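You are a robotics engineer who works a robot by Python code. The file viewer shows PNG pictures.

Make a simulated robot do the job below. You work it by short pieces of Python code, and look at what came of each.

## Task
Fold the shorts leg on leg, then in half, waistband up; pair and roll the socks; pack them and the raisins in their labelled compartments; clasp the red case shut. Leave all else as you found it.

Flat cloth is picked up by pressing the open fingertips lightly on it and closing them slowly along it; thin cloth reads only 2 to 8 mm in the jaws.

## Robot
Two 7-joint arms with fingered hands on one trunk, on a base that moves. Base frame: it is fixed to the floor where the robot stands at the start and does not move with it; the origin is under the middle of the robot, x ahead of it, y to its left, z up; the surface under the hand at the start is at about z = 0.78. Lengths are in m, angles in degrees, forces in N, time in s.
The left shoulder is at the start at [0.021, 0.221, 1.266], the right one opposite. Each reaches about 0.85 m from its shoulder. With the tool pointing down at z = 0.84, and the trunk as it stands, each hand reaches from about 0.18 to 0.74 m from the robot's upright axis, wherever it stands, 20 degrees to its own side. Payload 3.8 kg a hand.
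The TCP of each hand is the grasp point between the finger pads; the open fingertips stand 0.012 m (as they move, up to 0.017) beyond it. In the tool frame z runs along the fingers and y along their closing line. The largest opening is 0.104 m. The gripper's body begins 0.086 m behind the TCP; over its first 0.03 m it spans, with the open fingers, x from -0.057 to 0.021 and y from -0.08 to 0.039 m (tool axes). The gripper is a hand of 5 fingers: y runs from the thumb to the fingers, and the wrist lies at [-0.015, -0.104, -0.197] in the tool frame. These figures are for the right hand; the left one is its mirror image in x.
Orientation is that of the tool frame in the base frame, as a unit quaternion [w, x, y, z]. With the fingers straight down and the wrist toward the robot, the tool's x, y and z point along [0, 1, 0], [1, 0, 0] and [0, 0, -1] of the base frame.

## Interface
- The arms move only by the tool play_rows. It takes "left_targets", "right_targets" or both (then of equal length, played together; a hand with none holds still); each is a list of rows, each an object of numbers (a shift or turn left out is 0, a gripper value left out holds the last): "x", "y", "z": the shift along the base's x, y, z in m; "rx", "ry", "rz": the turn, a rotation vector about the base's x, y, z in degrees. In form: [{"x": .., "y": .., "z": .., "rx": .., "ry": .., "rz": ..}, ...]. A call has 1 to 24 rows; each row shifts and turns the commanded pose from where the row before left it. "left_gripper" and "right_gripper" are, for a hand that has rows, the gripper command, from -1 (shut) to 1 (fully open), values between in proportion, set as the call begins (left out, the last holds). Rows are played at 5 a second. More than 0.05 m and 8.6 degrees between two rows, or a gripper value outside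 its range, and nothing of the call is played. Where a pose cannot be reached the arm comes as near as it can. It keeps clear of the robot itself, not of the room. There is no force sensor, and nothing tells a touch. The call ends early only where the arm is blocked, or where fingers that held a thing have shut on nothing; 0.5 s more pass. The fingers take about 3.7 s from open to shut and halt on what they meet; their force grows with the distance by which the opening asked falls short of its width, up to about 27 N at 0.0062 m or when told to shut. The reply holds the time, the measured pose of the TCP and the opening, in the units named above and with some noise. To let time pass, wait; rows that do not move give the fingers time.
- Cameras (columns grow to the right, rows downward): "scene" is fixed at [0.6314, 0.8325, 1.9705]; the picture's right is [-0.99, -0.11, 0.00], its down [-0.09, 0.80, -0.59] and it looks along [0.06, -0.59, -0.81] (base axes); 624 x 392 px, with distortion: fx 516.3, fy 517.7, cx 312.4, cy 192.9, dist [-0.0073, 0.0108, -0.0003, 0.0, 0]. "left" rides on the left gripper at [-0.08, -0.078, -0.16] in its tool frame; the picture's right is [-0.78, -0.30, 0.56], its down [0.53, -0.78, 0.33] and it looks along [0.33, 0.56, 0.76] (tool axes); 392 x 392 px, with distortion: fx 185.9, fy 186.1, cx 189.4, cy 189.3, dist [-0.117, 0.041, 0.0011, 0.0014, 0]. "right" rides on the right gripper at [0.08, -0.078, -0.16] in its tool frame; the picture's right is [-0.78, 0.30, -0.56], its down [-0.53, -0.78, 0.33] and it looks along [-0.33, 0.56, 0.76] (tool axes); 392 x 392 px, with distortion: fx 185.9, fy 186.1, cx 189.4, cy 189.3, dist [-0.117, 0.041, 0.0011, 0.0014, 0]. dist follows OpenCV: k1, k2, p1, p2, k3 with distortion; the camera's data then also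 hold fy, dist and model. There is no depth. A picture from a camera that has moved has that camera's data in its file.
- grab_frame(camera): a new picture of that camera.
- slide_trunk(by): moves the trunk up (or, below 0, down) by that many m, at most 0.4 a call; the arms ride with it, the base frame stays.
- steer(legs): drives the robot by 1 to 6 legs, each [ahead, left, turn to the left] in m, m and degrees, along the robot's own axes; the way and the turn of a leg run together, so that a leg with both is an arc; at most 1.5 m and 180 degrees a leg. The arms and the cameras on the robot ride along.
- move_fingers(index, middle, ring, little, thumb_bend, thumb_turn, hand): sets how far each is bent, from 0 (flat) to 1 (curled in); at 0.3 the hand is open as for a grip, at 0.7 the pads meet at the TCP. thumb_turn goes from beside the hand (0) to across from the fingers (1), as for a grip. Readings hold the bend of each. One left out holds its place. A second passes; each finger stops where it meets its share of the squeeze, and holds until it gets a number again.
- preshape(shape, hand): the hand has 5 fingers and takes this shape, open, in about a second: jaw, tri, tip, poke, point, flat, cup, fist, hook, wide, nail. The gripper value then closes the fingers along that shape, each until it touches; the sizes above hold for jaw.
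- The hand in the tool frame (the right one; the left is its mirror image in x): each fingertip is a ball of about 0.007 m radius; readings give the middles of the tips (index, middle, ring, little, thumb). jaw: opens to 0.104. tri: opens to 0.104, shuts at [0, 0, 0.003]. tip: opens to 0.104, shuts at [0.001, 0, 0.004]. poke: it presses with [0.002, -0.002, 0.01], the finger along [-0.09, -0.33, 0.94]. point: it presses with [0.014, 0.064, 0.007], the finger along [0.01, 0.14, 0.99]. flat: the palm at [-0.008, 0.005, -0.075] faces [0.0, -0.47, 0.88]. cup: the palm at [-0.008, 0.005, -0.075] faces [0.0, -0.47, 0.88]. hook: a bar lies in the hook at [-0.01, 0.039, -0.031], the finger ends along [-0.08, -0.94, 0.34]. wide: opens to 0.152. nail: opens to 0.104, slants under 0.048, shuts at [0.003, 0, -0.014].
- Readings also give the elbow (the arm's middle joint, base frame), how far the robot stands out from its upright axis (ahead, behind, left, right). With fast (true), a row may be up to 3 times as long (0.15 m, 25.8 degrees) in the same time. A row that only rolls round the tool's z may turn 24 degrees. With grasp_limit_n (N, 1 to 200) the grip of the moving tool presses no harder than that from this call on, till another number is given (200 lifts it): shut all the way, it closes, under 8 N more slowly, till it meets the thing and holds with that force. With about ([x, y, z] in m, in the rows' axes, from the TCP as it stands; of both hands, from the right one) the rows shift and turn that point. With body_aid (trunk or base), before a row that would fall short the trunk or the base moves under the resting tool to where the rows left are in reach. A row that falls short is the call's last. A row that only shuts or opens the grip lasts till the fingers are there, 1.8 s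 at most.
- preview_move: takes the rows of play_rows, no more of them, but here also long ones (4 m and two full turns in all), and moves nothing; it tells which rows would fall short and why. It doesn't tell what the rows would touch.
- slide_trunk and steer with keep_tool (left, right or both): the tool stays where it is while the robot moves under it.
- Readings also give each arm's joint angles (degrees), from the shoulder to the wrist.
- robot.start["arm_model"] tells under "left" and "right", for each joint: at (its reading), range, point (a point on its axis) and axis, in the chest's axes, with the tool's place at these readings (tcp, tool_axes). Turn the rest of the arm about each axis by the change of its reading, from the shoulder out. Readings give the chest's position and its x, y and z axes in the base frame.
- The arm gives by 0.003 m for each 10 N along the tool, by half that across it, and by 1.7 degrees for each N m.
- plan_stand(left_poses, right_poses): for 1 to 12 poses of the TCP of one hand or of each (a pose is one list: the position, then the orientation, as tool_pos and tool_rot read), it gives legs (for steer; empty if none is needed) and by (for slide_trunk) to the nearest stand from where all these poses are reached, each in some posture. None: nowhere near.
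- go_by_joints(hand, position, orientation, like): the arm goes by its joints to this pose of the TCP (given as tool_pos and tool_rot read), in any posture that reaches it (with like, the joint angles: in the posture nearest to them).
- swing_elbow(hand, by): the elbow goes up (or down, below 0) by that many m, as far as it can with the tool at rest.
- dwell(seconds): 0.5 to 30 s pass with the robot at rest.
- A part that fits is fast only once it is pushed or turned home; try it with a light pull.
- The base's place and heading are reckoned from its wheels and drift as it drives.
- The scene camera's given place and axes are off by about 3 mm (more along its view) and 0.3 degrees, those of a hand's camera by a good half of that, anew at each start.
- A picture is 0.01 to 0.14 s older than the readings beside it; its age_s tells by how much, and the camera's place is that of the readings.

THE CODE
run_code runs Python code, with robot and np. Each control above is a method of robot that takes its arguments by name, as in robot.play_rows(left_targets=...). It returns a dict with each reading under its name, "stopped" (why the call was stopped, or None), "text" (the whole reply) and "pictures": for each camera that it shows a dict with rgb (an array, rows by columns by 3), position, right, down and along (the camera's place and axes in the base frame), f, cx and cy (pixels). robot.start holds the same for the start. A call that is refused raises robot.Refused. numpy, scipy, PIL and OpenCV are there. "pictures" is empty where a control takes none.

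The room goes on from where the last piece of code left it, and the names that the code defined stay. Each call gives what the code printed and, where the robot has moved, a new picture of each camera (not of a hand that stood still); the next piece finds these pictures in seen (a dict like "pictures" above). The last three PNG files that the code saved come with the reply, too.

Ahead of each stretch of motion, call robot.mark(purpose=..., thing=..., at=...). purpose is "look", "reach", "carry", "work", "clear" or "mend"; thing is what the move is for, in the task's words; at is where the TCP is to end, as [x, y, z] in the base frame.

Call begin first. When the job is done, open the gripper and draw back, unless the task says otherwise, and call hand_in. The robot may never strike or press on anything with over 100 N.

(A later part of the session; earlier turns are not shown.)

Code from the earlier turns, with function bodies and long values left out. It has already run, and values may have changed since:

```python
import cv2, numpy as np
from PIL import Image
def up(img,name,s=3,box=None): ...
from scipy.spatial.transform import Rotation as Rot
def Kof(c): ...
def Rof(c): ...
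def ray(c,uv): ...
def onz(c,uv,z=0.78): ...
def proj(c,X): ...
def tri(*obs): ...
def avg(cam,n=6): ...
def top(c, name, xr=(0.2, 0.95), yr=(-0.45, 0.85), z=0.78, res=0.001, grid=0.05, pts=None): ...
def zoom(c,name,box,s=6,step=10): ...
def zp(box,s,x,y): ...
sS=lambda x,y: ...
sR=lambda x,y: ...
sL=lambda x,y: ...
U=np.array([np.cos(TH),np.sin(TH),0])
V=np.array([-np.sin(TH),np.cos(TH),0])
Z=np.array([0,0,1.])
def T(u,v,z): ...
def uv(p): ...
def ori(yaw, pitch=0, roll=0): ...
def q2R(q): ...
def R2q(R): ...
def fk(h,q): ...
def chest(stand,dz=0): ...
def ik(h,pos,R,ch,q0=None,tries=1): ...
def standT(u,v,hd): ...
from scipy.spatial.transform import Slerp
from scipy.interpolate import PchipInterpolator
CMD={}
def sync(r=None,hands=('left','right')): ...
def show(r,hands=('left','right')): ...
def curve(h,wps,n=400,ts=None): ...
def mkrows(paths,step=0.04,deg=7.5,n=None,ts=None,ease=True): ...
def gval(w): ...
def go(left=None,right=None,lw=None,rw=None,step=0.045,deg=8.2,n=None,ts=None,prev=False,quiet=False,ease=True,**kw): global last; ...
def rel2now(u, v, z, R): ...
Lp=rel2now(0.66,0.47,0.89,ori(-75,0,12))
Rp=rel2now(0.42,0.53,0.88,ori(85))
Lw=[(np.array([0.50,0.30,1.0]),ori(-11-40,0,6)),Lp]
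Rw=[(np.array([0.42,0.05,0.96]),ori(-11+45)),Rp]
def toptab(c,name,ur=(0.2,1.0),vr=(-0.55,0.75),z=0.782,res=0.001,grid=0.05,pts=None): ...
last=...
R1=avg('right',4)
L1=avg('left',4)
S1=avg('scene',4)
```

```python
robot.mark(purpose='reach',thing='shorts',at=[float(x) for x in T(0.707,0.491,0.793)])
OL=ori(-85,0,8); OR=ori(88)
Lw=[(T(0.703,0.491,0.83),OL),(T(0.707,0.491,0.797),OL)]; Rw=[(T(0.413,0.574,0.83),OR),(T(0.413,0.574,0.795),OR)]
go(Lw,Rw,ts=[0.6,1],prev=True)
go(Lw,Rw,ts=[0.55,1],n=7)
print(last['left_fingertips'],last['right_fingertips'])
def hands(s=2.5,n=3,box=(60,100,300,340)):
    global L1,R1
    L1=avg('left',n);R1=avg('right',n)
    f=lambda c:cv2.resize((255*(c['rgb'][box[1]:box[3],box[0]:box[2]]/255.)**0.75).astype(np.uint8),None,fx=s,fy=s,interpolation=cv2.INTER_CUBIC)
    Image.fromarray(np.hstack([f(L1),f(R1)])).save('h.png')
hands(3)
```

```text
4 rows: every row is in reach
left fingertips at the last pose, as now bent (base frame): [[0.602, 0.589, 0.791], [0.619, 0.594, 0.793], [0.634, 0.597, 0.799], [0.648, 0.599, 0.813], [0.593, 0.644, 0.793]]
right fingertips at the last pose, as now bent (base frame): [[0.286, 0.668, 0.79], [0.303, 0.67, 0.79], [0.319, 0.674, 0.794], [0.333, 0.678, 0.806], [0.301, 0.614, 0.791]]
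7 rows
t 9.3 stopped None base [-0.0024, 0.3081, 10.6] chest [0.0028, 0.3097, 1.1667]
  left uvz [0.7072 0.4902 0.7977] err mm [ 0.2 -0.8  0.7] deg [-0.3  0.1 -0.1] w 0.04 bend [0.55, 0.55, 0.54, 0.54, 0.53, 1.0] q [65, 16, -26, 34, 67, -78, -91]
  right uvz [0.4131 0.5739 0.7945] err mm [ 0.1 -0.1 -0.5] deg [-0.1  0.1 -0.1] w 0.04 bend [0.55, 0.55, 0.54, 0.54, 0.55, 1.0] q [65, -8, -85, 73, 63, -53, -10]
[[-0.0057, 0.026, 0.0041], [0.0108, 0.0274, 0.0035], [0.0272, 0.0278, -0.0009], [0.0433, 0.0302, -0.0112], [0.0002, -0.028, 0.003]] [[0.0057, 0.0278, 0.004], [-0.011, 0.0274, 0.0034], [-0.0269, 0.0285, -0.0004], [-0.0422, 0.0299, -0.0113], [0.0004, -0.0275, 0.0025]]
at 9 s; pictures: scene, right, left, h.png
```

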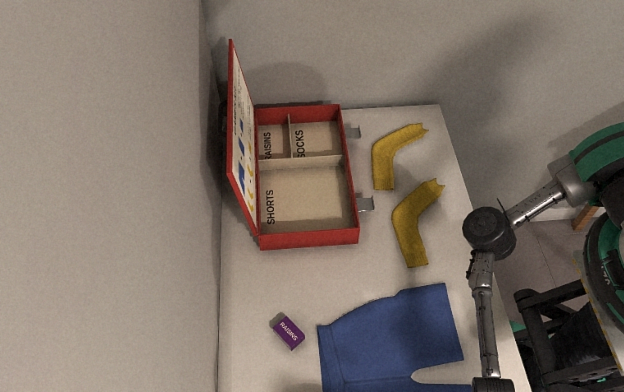

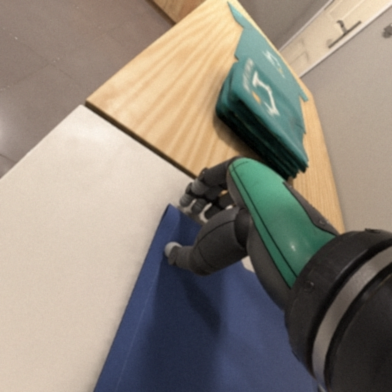

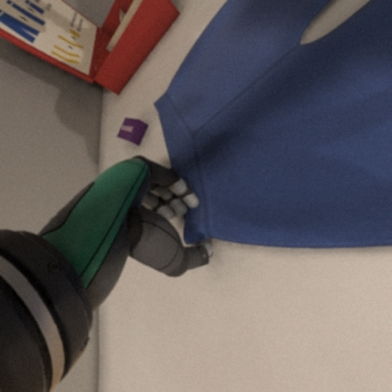

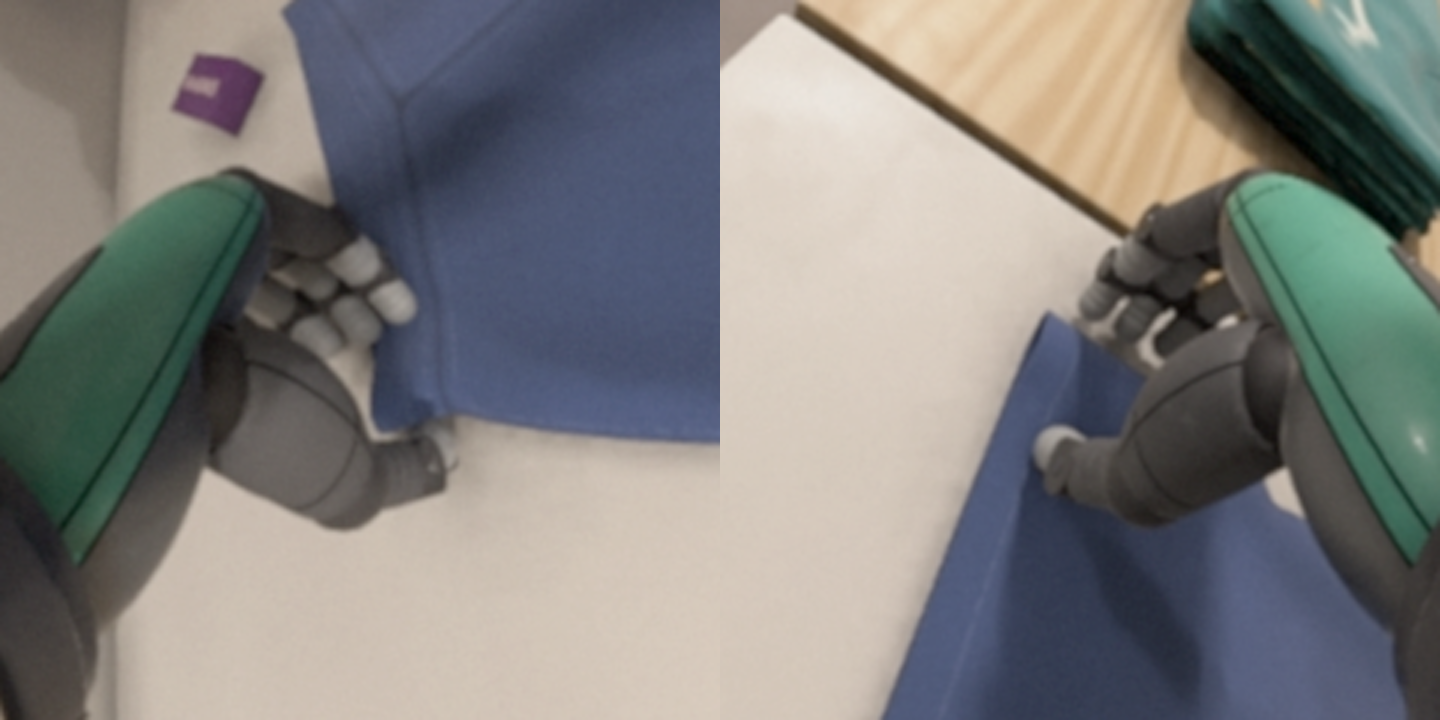

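```python
def mv(h,du=0,dv=0,dz=0,R=None): return (CMD[h][0]+T(du,dv,dz),R if R is not None else CMD[h][1])
go([mv('left',dz=-0.003)],[mv('right',dz=-0.005)],n=2)
print(last['left_fingertips'],last['right_fingertips'])
hands(3)
```

```text
2 rows
t 9.9 stopped None base [-0.0024, 0.3081, 10.6] chest [0.0025, 0.3092, 1.1667]
  left uvz [0.7072 0.49   0.7967] err mm [ 0.2 -1.   2.7] deg [-0.4  0.1 -0.2] w 0.041 bend [0.56, 0.55, 0.54, 0.54, 0.53, 1.0] q [65, 15, -26, 33, 67, -78, -92]
  right uvz [0.4129 0.5735 0.791 ] err mm [-0.1 -0.5  1. ] deg [-0.1  0.1 -0.1] w 0.04 bend [0.55, 0.55, 0.54, 0.54, 0.55, 1.0] q [65, -8, -86, 73, 63, -52, -10]
[[-0.0063, 0.0265, 0.0025], [0.0108, 0.0274, 0.0035], [0.0272, 0.0278, -0.0009], [0.0433, 0.0302, -0.0112], [0.0002, -0.028, 0.003]] [[0.0057, 0.0278, 0.004], [-0.011, 0.0274, 0.0034], [-0.0269, 0.0285, -0.0004], [-0.0422, 0.0299, -0.0113], [0.0004, -0.0275, 0.0025]]
at 10 s; pictures: scene, right, h.png
```

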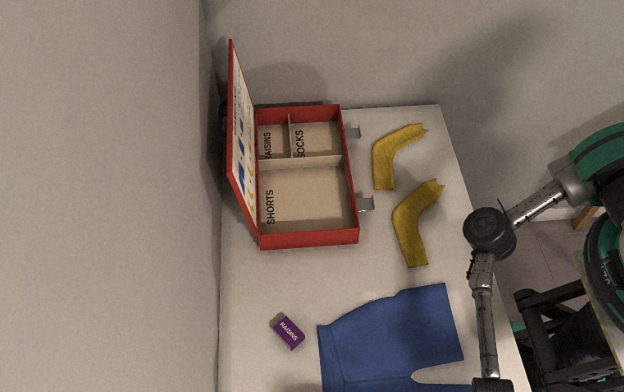

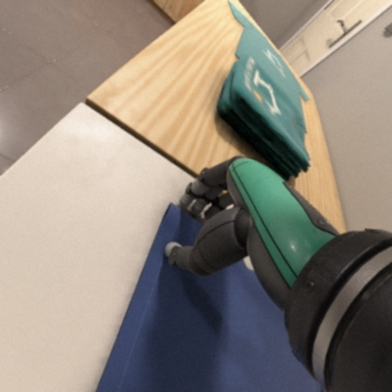

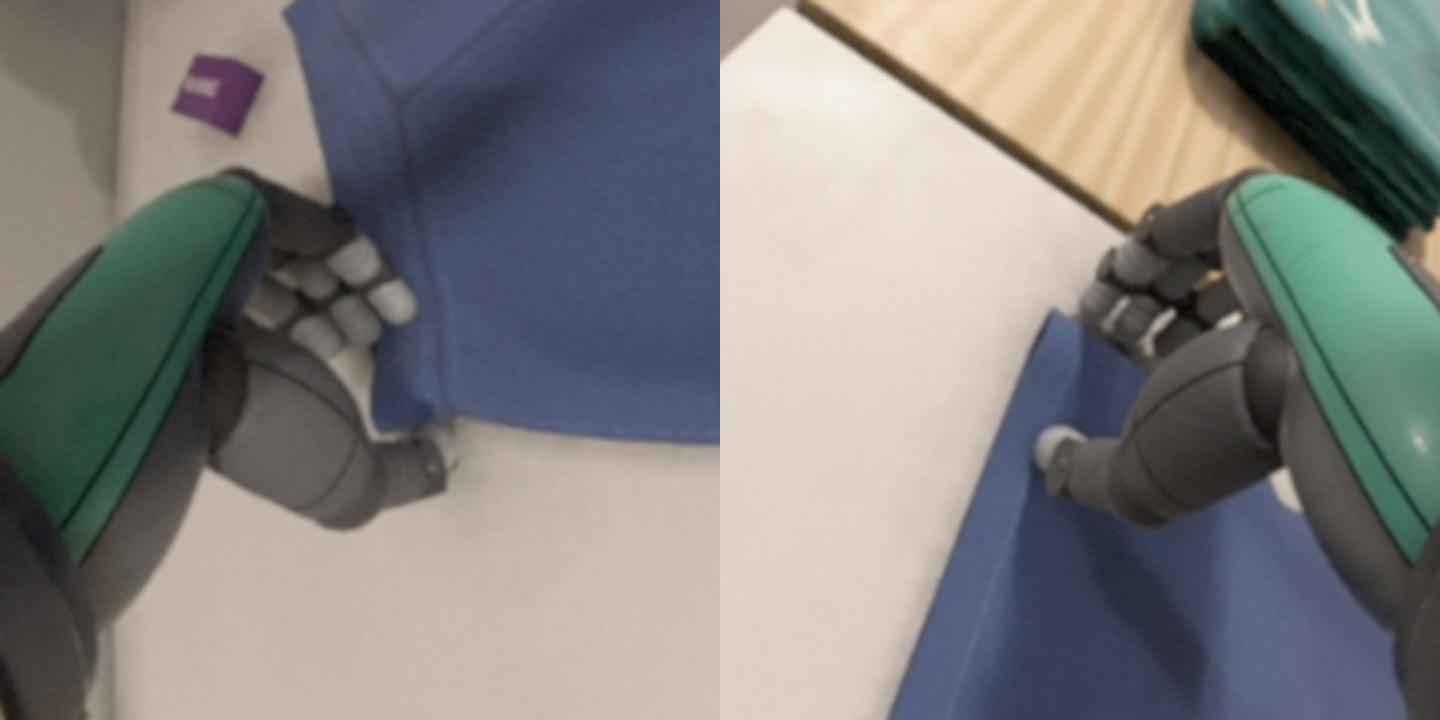

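```python
go([mv('left',dz=0.001)],[mv('right',dz=0.0)],n=9,lw=0,rw=0)
print(last['left_fingertips'],last['right_fingertips'])
hands(3)
```

```text
9 rows
t 14.1 stopped None base [-0.0024, 0.3081, 10.6] chest [0.0026, 0.3093, 1.1666]
  left uvz [0.7071 0.4902 0.7969] err mm [ 0.1 -0.8  1.9] deg [-0.3  0.1 -0.2] w 0.001 bend [0.6, 0.75, 0.7, 0.7, 0.72, 1.0] q [65, 15, -26, 33, 67, -78, -91]
  right uvz [0.4131 0.5733 0.7914] err mm [ 0.1 -0.7  1.4] deg [-0.1 -0.  -0.1] w 0.0 bend [0.7, 0.71, 0.72, 0.72, 0.69, 1.0] q [65, -8, -86, 73, 63, -52, -10]
[[-0.0051, 0.0208, 0.0034], [0.0103, -0.0103, -0.0008], [0.0284, 0.0061, 0.0005], [0.043, 0.0086, -0.0115], [-0.0028, 0.0083, -0.0005]] [[0.0063, 0.0035, 0.0044], [-0.0123, 0.0031, 0.0034], [-0.028, -0.0001, -0.0001], [-0.0428, 0.0021, -0.0122], [-0.0009, -0.0096, 0.0032]]
at 14 s; pictures: scene, right, left, h.png
```

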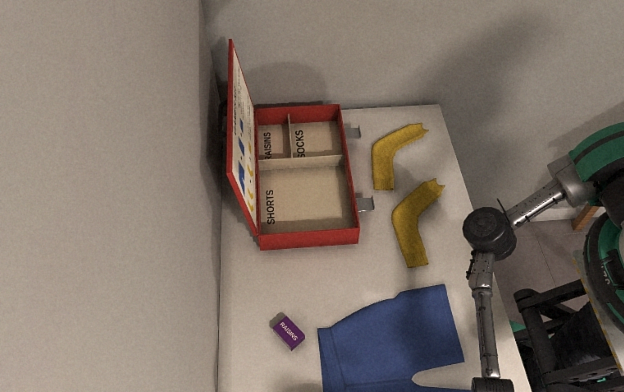

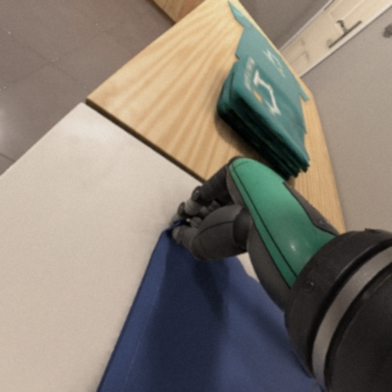

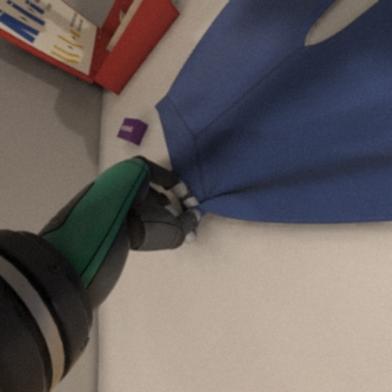

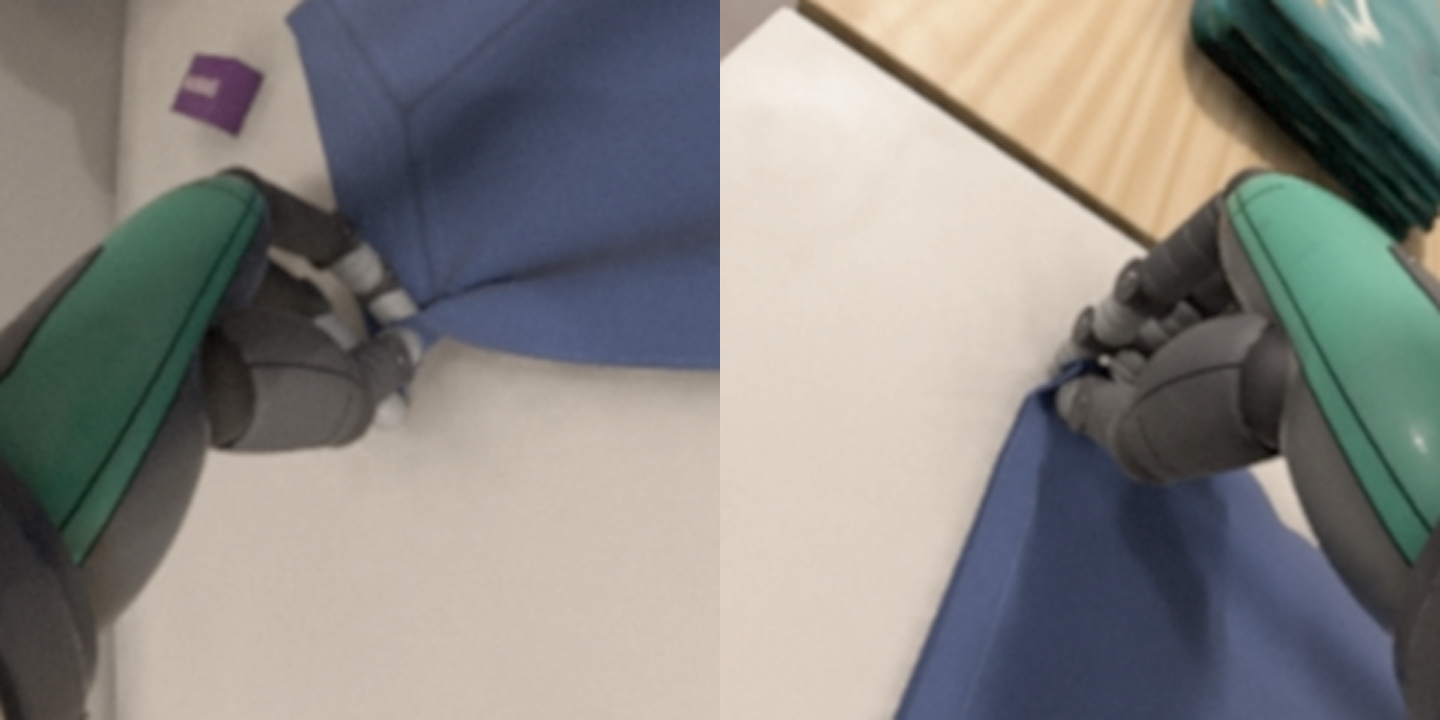

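```python
robot.mark(purpose='work',thing='shorts',at=[float(x) for x in T(0.707,0.26,0.81)])
go([(T(0.707,0.482,0.815),OL),(T(0.707,0.463,0.845),OL)],[(T(0.413,0.566,0.825),OR),(T(0.413,0.535,0.88),OR)],ts=[0.45,1],n=7)
print(last['left_fingertips'],last['right_fingertips'])
hands(2,box=(0,0,392,392))
```

```text
7 rows
t 15.9 stopped None base [-0.0024, 0.3081, 10.6] chest [0.0037, 0.3097, 1.1661]
  left uvz [0.7073 0.4626 0.8434] err mm [ 0.3 -0.4 -1.6] deg [-0.1  0.5 -0.2] w 0.0008 bend [0.59, 0.75, 0.7, 0.7, 0.73, 1.0] q [64, 16, -27, 45, 66, -82, -81]
  right uvz [0.4135 0.5341 0.8789] err mm [ 0.5 -0.9 -1.1] deg [-0.1  0.1 -0.2] w 0.0 bend [0.7, 0.71, 0.72, 0.72, 0.69, 1.0] q [78, 1, -86, 90, 72, -56, -2]
[[-0.0064, 0.0216, 0.0044], [0.0103, -0.0103, -0.0008], [0.0284, 0.0061, 0.0005], [0.043, 0.0086, -0.0115], [-0.0019, 0.0092, -0.0018]] [[0.007, 0.0041, 0.0036], [-0.0131, 0.0047, 0.0045], [-0.028, -0.0001, -0.0001], [-0.0428, 0.0021, -0.0122], [-0.0024, -0.0091, 0.003]]
at 16 s; pictures: scene, right, left, h.png
```

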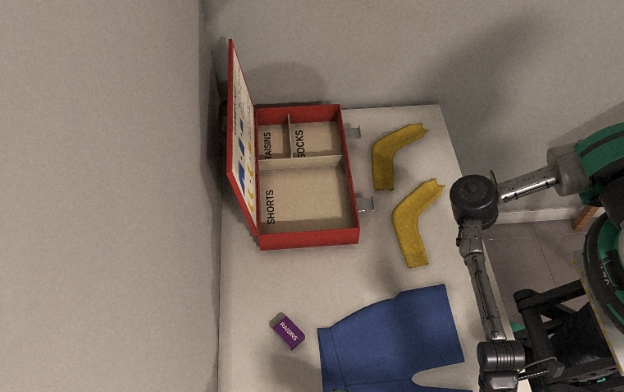

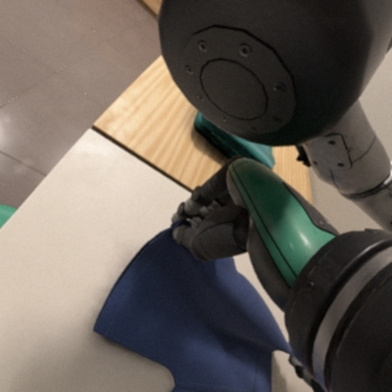

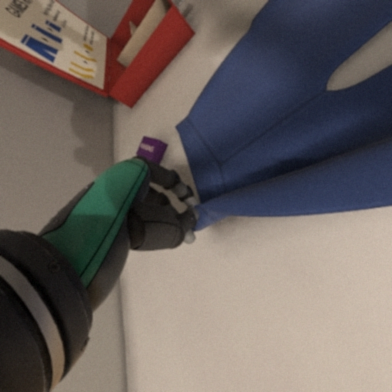

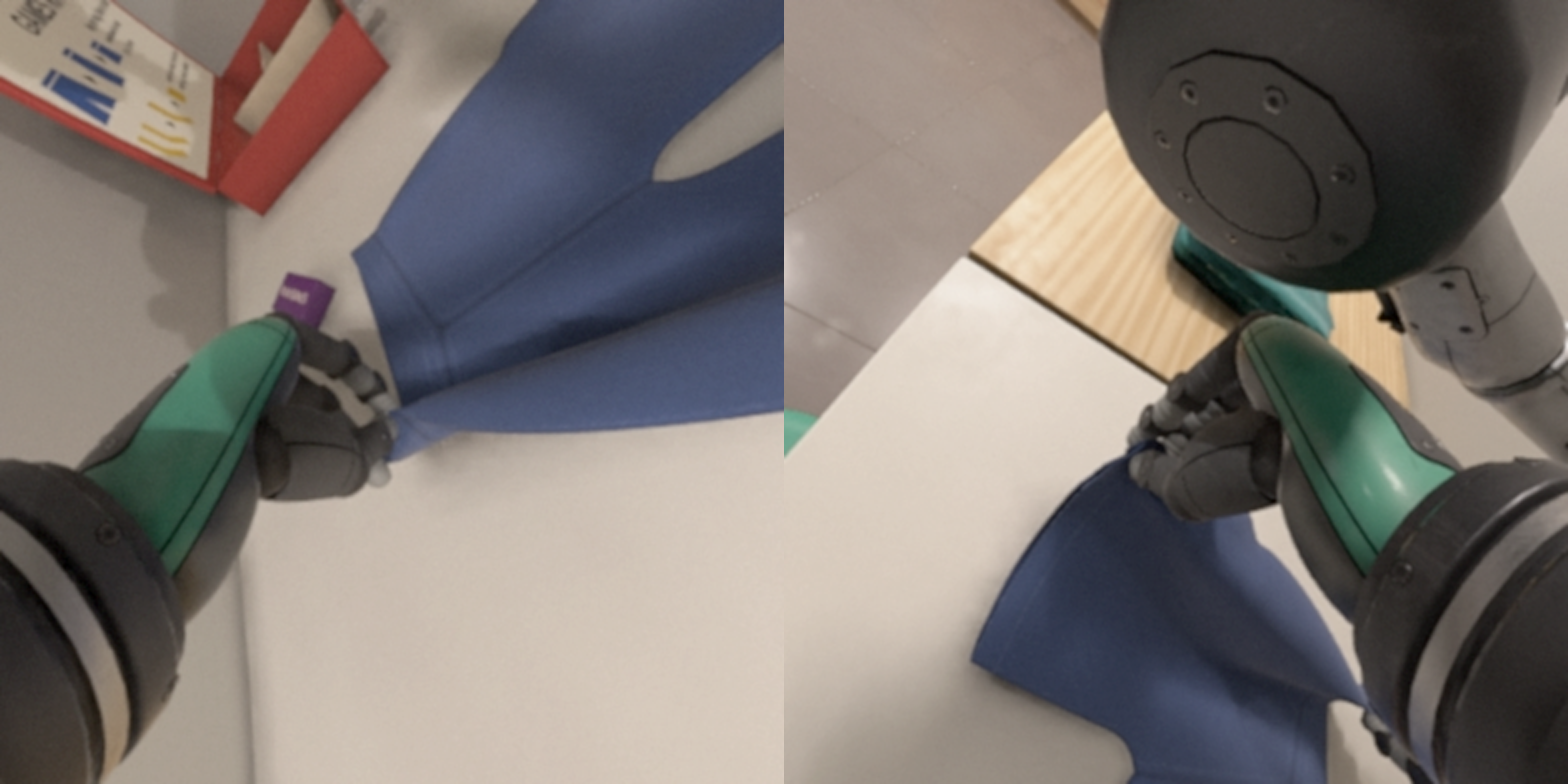

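```python
Lw=[];Rw=[]
for a in (55,75,95,115,135,152):
    s=(a-35)/(152-35); c=np.cos(np.radians(a)); sn=np.sin(np.radians(a))
    Lw.append((T(0.706,0.370+0.015+0.108*c,0.792+0.092*sn),ori(-85+5*s,-10*s,8+10*s)))
    Rw.append((T(0.413,0.370+0.198*c,0.790+0.165*sn),ori(88,25*s,0)))
go(Lw,Rw,ts=[1,2,3,4,5,6],prev=True)
print([uv(w[0]) for w in (Lw[-1],Rw[-1])])
```

```text
11 rows: every row is in reach
left fingertips at the last pose, as now bent (base frame): [[0.641, 0.398, 0.824], [0.643, 0.431, 0.839], [0.665, 0.422, 0.84], [0.677, 0.421, 0.857], [0.639, 0.409, 0.833]]
right fingertips at the last pose, as now bent (base frame): [[0.361, 0.274, 0.865], [0.38, 0.277, 0.865], [0.396, 0.275, 0.867], [0.411, 0.274, 0.878], [0.372, 0.264, 0.86]]
[array([0.706 , 0.2896, 0.8352]), array([0.413 , 0.1952, 0.8675])]
at 16 s; pictures: scene
```

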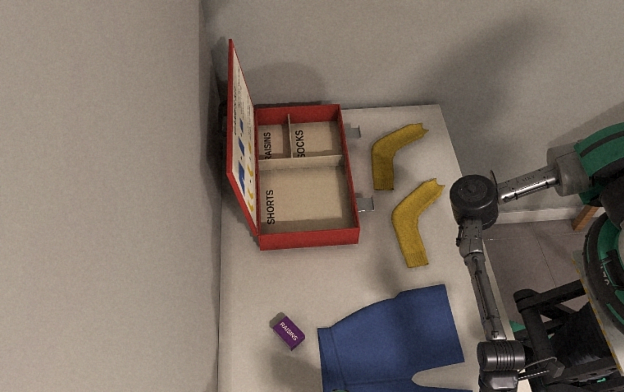

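```python
go(Lw,Rw,ts=[1,2,3,4,5,6],n=18)
def look(ur=(0.3,0.85),vr=(0.05,0.55),z=0.785,res=0.0008,cams='SLR',name='m.png'):
    global S1,L1,R1
    ims=[]
    if 'S' in cams: S1=avg('scene',4); ims.append(toptab(gam(S1),None,ur,vr,z,res))
    if 'L' in cams: L1=avg('left',3); ims.append(toptab(gam(L1),None,ur,vr,z,res))
    if 'R' in cams: R1=avg('right',3); ims.append(toptab(gam(R1),None,ur,vr,z,res))
    Image.fromarray(np.hstack(ims)).save(name)
def gam(c,g=0.75):
    d=dict(c); d['rgb']=(255*(c['rgb']/255.)**g).astype(np.uint8); return d
hands(2,box=(0,0,392,392)); look()
```

```text
18 rows
t 20.4 stopped None base [-0.0024, 0.3081, 10.6] chest [0.0038, 0.31, 1.1659]
  left uvz [0.7064 0.2892 0.8336] err mm [ 0.4 -0.4 -1.6] deg [ 0.   0.1 -0.2] w 0.0008 bend [0.59, 0.75, 0.7, 0.7, 0.74, 1.0] q [64, 1, -41, 52, 45, -69, -58]
  right uvz [0.4138 0.1946 0.8663] err mm [ 0.8 -0.6 -1.2] deg [-0.2 -0.  -0.1] w 0.0 bend [0.7, 0.7, 0.72, 0.72, 0.69, 1.0] q [45, 73, -62, 120, 128, -43, -77]
at 21 s; pictures: scene, right, left, h.png, m.png
```

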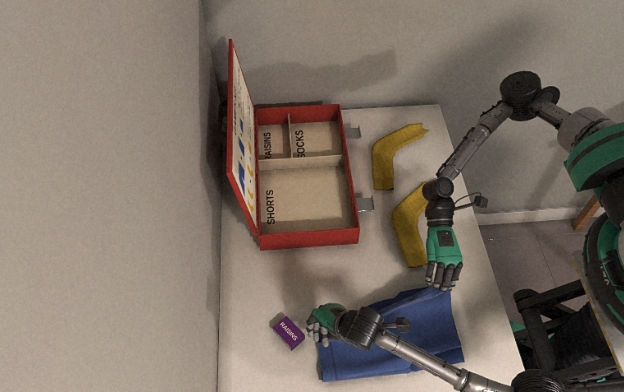

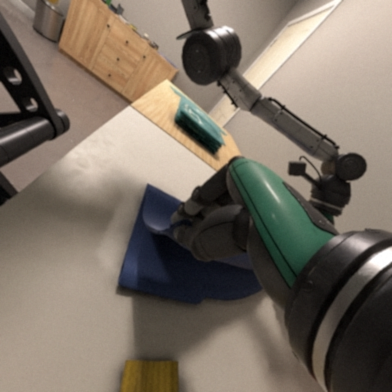

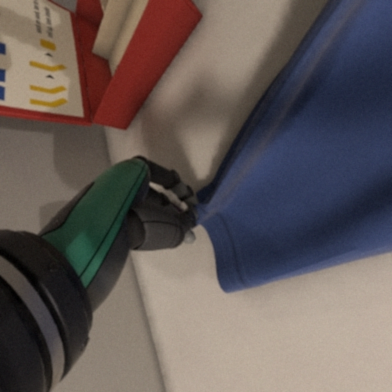

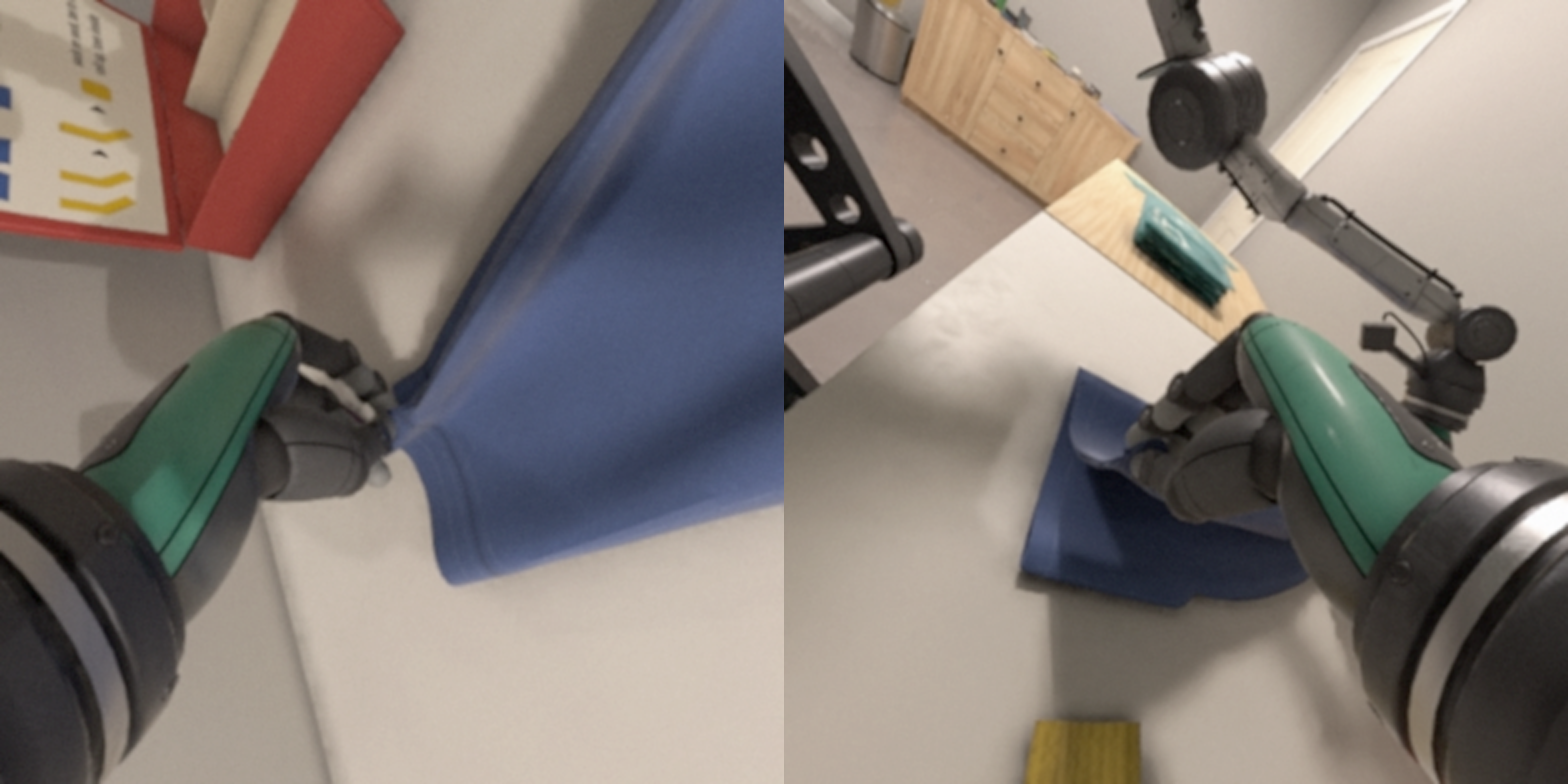

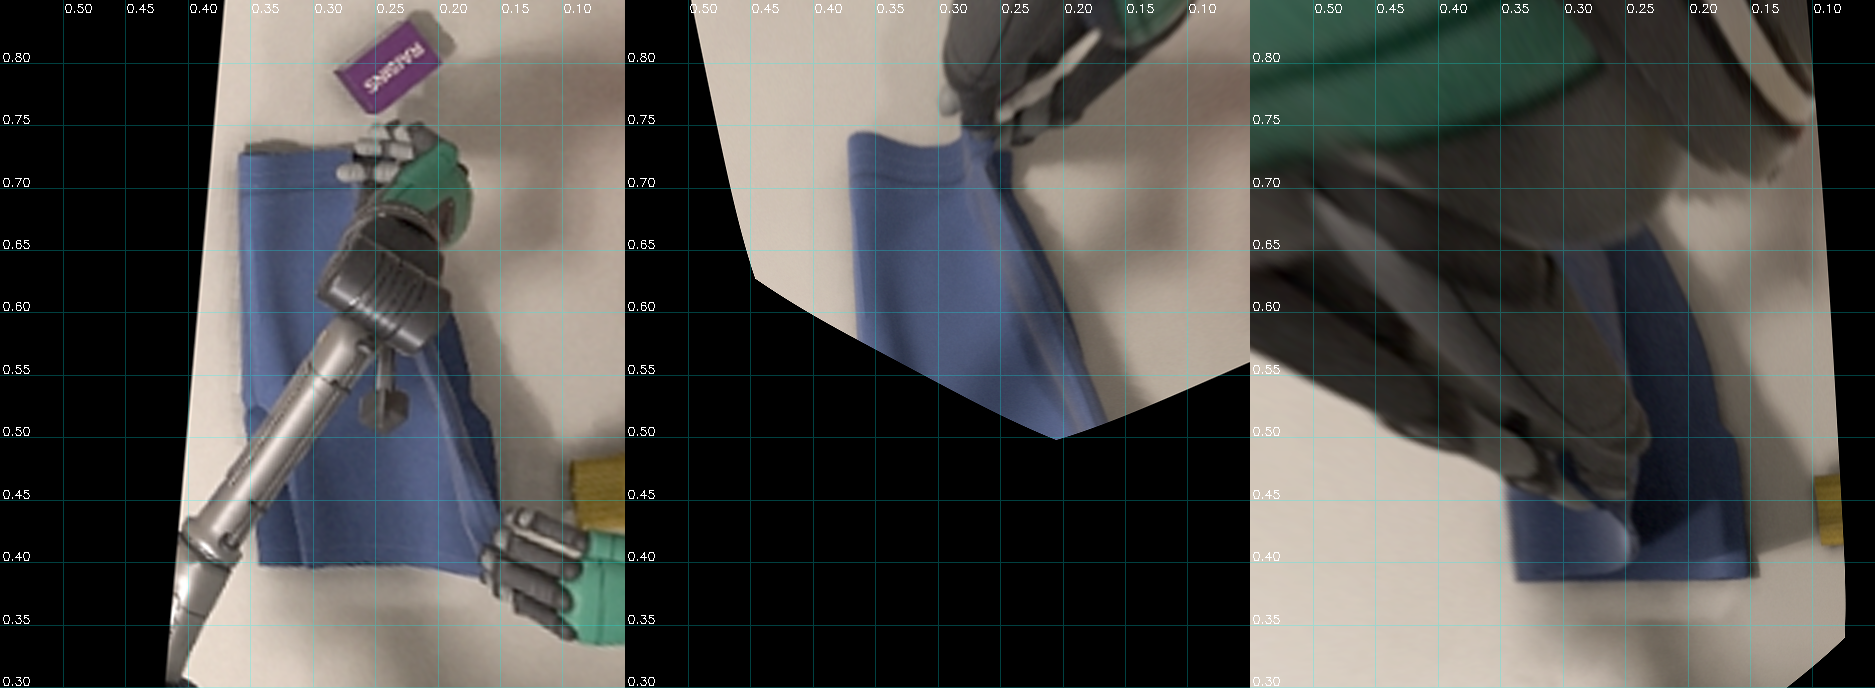

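```python
go([(T(0.706,0.278,0.820),None),(T(0.706,0.273,0.808),ori(-80,-14,18))],[(T(0.413,0.174,0.835),None),(T(0.413,0.166,0.803),ori(88,32,0))],ts=[0.5,1],n=7)
hands(3); look()
```

```text
7 rows
t 22.4 stopped None base [-0.0024, 0.3081, 10.6] chest [0.0037, 0.3099, 1.1668]
  left uvz [0.706  0.2728 0.8065] err mm [ 0.  -0.2 -1.5] deg [-0.   0.5 -0.2] w 0.001 bend [0.59, 0.75, 0.7, 0.7, 0.74, 1.0] q [69, -3, -52, 41, 50, -64, -56]
  right uvz [0.4136 0.1653 0.8026] err mm [ 0.6 -0.7 -0.4] deg [-0.3  0.1 -0.1] w 0.0 bend [0.7, 0.7, 0.72, 0.72, 0.7, 1.0] q [33, 70, -59, 107, 143, -47, -102]
at 22 s; pictures: scene, right, left, h.png, m.png
```

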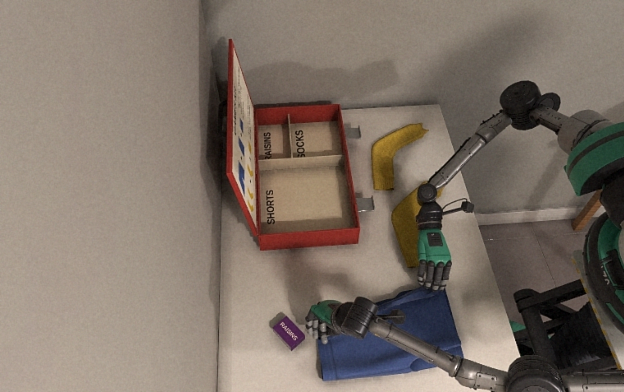

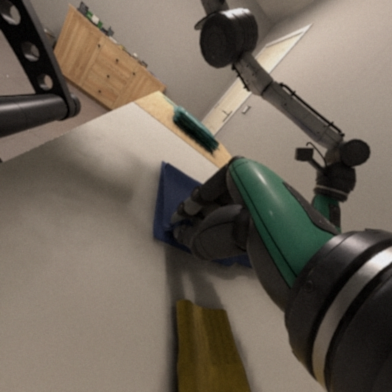

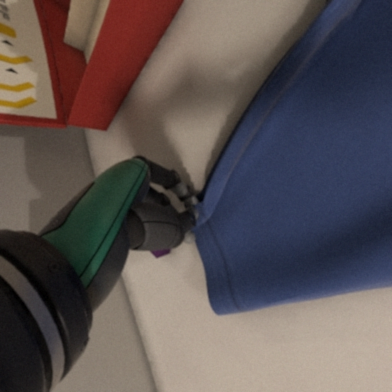

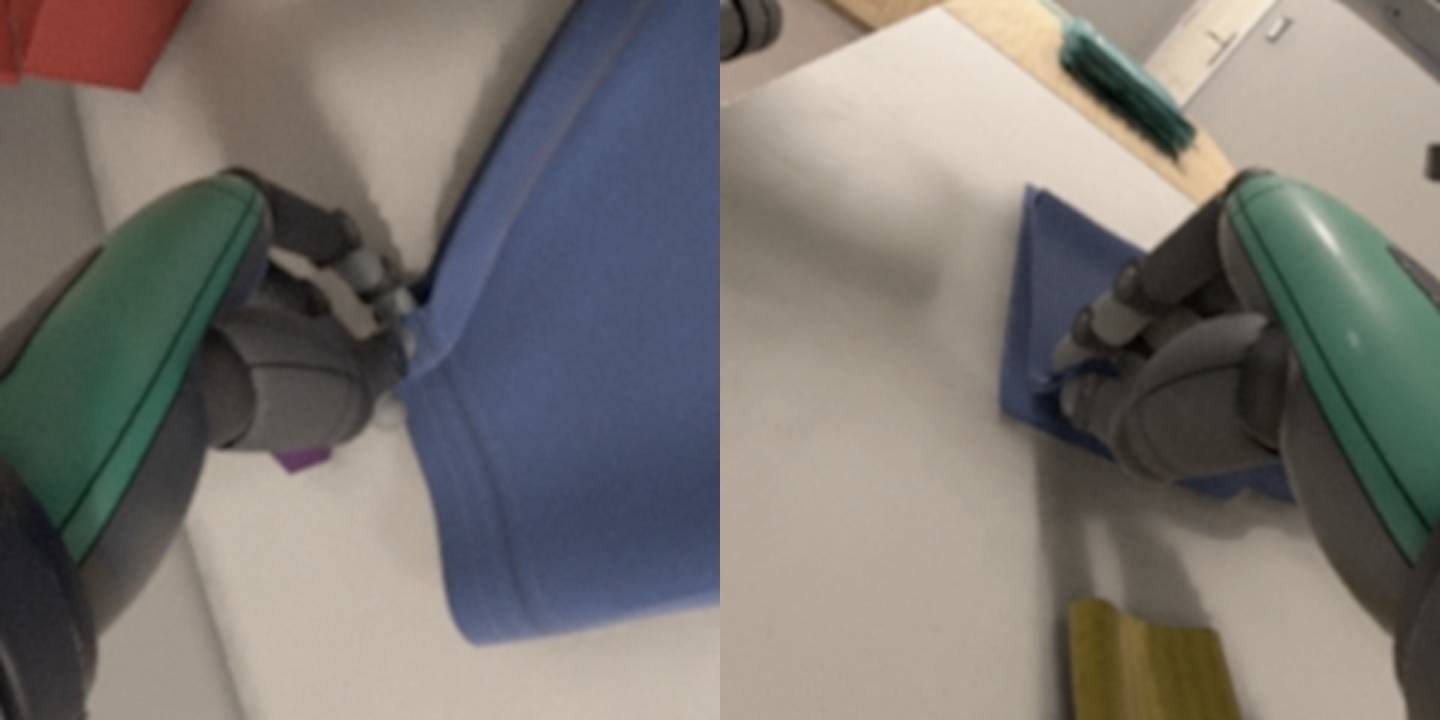

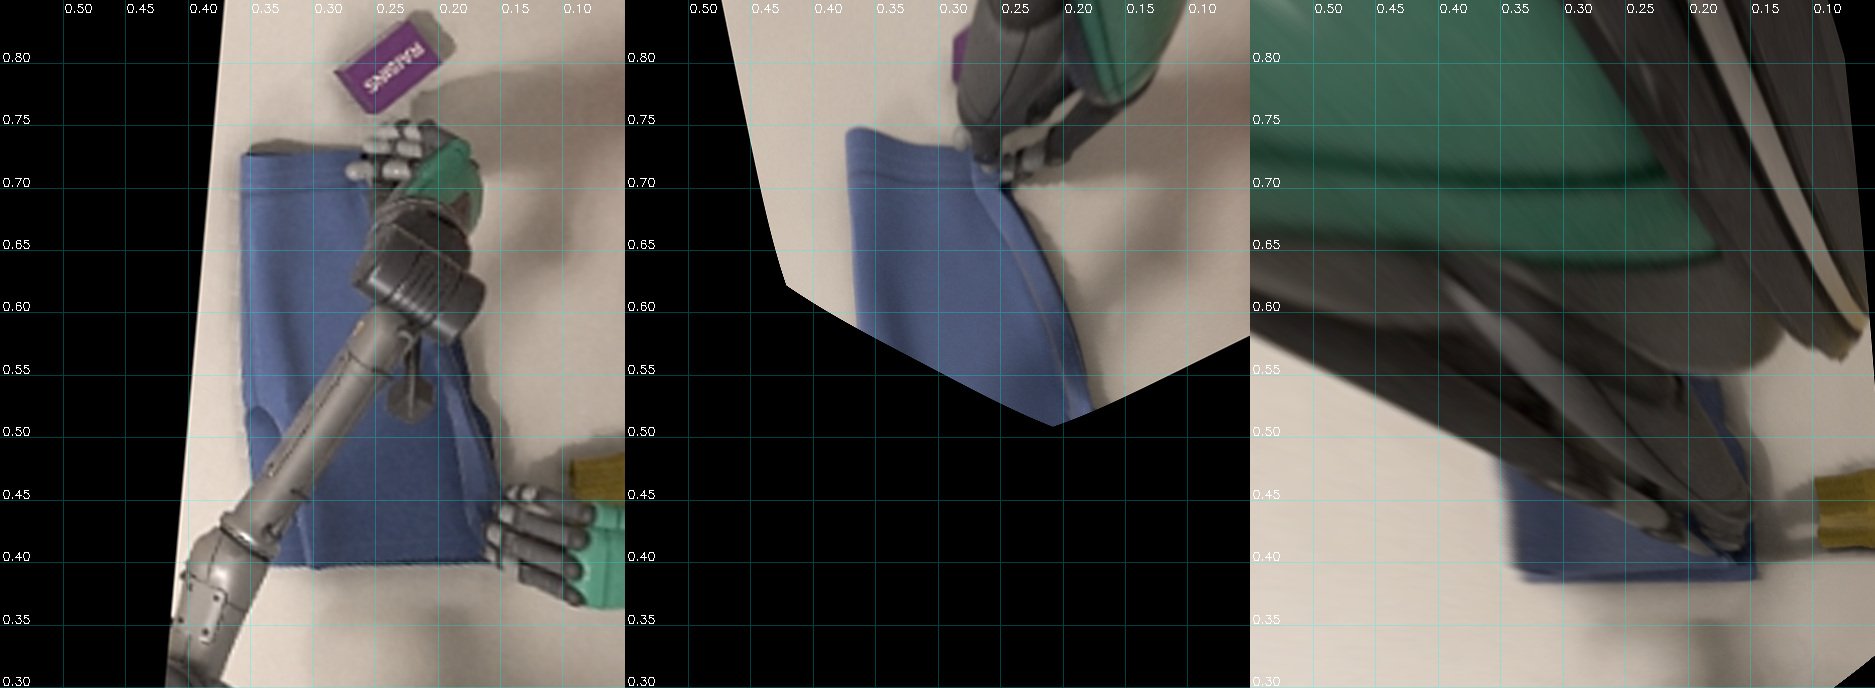

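```python
go([mv('left',dv=0.008)],[mv('right',dv=0.024,dz=0.001)],n=4)
look(cams='S',name='a.png')
robot.mark(purpose='clear',thing='shorts',at=[float(x) for x in T(0.70,0.27,0.87)])
go([mv('left',dz=0.004)],[mv('right',dz=0.012,dv=-0.004)],lw=0.04,rw=0.035,n=7)
hands(3); look()
```

```text
4 rows
t 23.7 stopped None base [-0.0024, 0.3081, 10.6] chest [0.0039, 0.3096, 1.1661]
  left uvz [0.7062 0.2801 0.8063] err mm [ 0.2 -0.9 -1.7] deg [-0.1  0.3 -0.2] w 0.001 bend [0.59, 0.75, 0.7, 0.7, 0.74, 1.0] q [70, 0, -56, 42, 54, -63, -55]
  right uvz [0.4136 0.1898 0.8032] err mm [ 0.6 -0.2 -0.8] deg [ 0.   0.1 -0.3] w 0.0 bend [0.7, 0.7, 0.72, 0.72, 0.7, 1.0] q [34, 67, -60, 108, 140, -45, -99]
7 rows
t 25.5 stopped None base [-0.0024, 0.3081, 10.6] chest [0.004, 0.3097, 1.1661]
  left uvz [0.7063 0.2806 0.8106] err mm [ 0.3 -0.4 -1.4] deg [-0.   0.5 -0.2] w 0.0403 bend [0.54, 0.54, 0.55, 0.55, 0.55, 1.0] q [70, 0, -56, 43, 54, -63, -55]
  right uvz [0.4133 0.1854 0.8153] err mm [ 0.3 -0.6 -0.7] deg [ 0.   0.1 -0.1] w 0.0355 bend [0.57, 0.57, 0.57, 0.57, 0.56, 1.0] q [35, 69, -59, 110, 140, -45, -98]
at 26 s; pictures: scene, right, left, a.png, h.png, m.png
```

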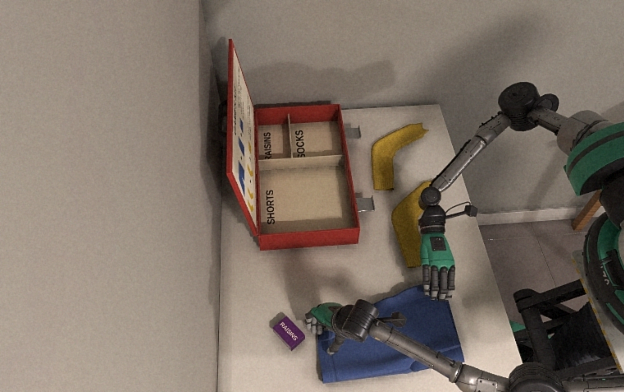

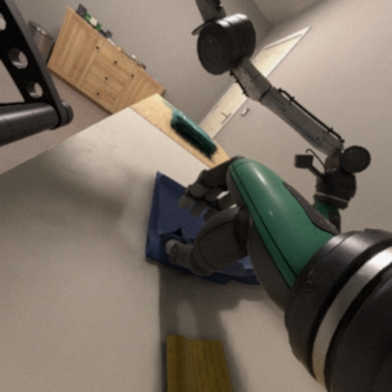

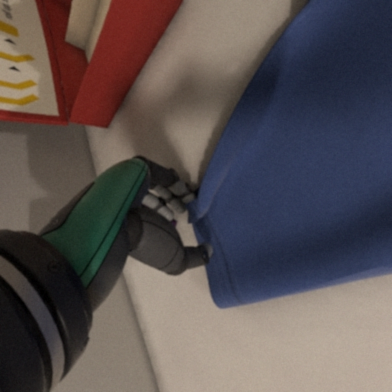

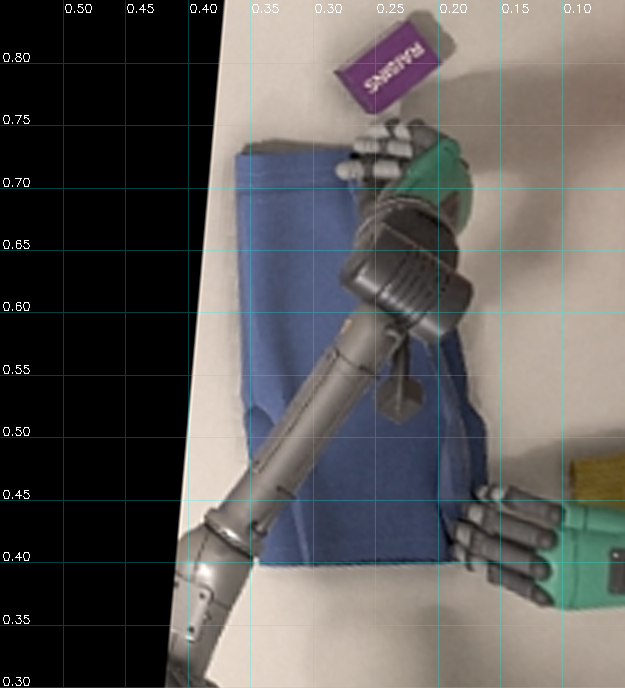

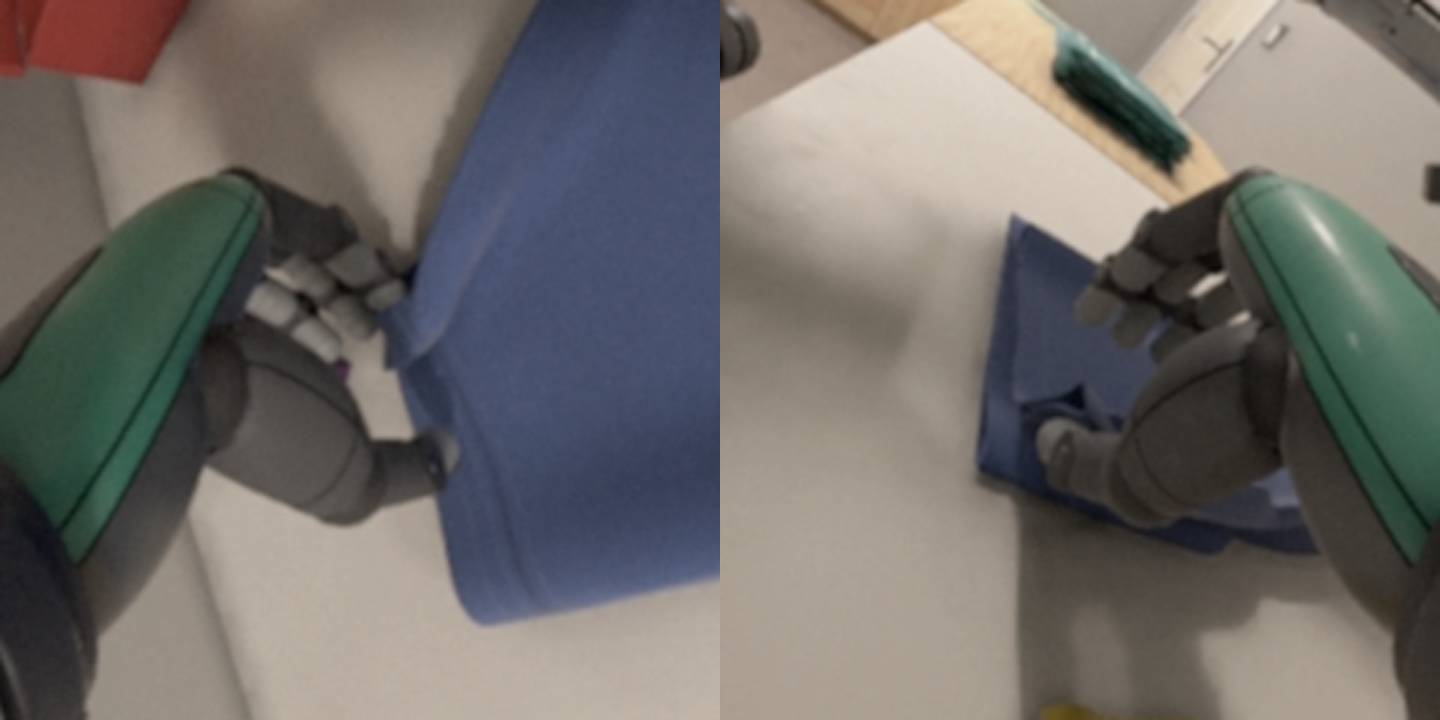

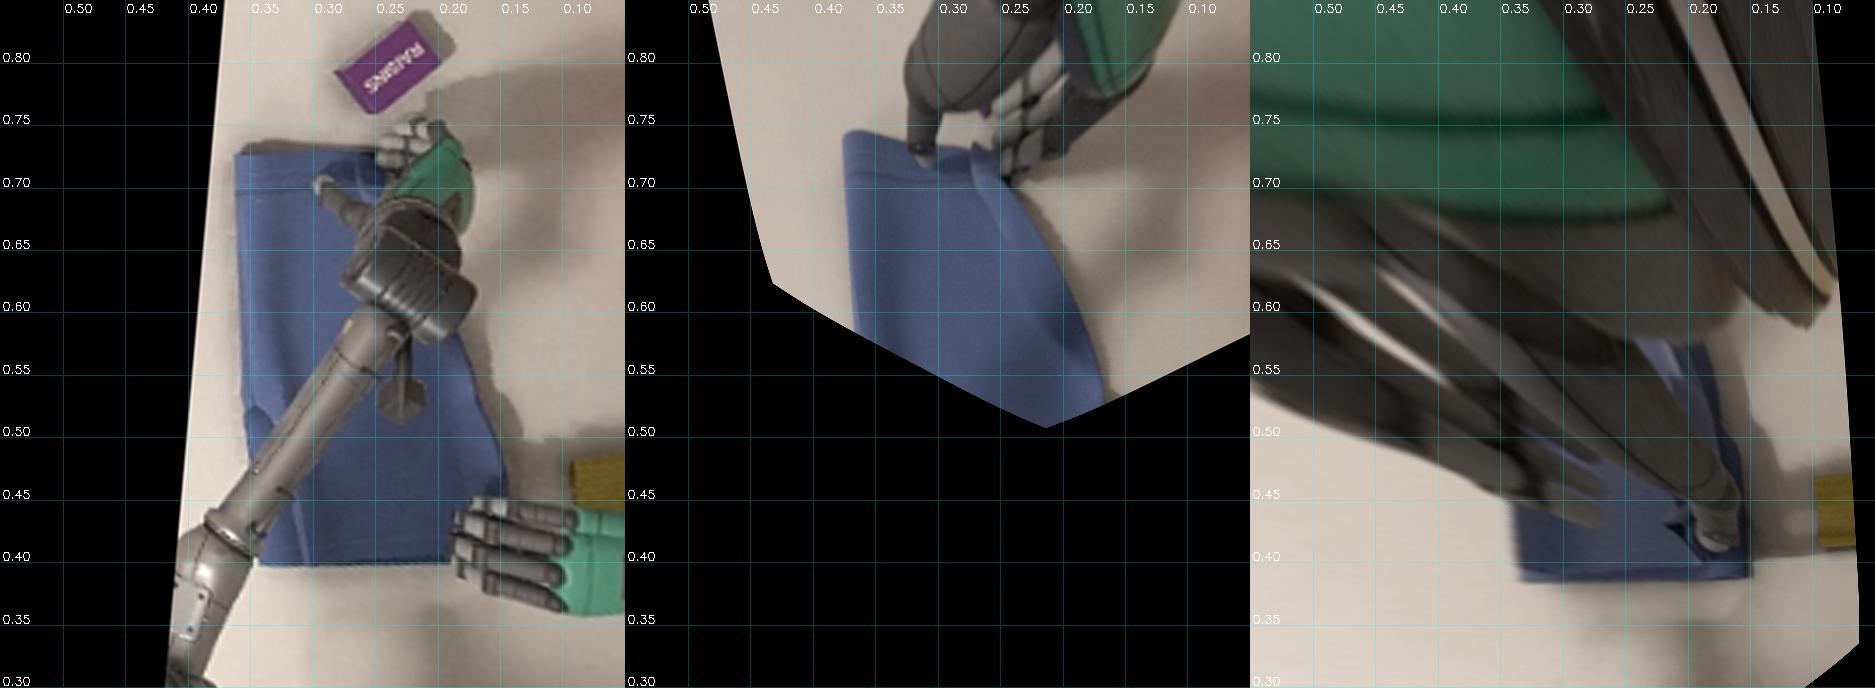

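```python
Lw=[(T(0.704,0.268,0.85),ori(-78,-10,16)),(T(0.64,0.36,0.90),ori(-20,0,3))]
Rw=[(T(0.413,0.15,0.85),ori(85,25,0)),(T(0.42,0.08,0.91),ori(50,5,0))]
go(Lw,Rw,ts=[0.3,1],lw=0.055,rw=0.045)
look(); zoom(gam(S1),'a.png',(300,270,480,392),7)
```

```text
13 rows
t 28.7 stopped None base [-0.0024, 0.3081, 10.6] chest [0.0039, 0.31, 1.1653]
  left uvz [0.6397 0.3599 0.8981] err mm [-0.3 -0.1 -1.9] deg [ 0.   0.2 -0.2] w 0.0555 bend [0.49, 0.49, 0.49, 0.49, 0.49, 1.0] q [54, 23, -45, 96, 31, -81, 25]
  right uvz [0.4203 0.0791 0.9094] err mm [ 0.3 -0.9 -0.6] deg [-0.1 -0.1 -0.2] w 0.0437 bend [0.53, 0.53, 0.53, 0.53, 0.55, 1.0] q [45, 99, -54, 138, 93, -33, -14]
at 29 s; pictures: scene, right, left, m.png, a.png
```

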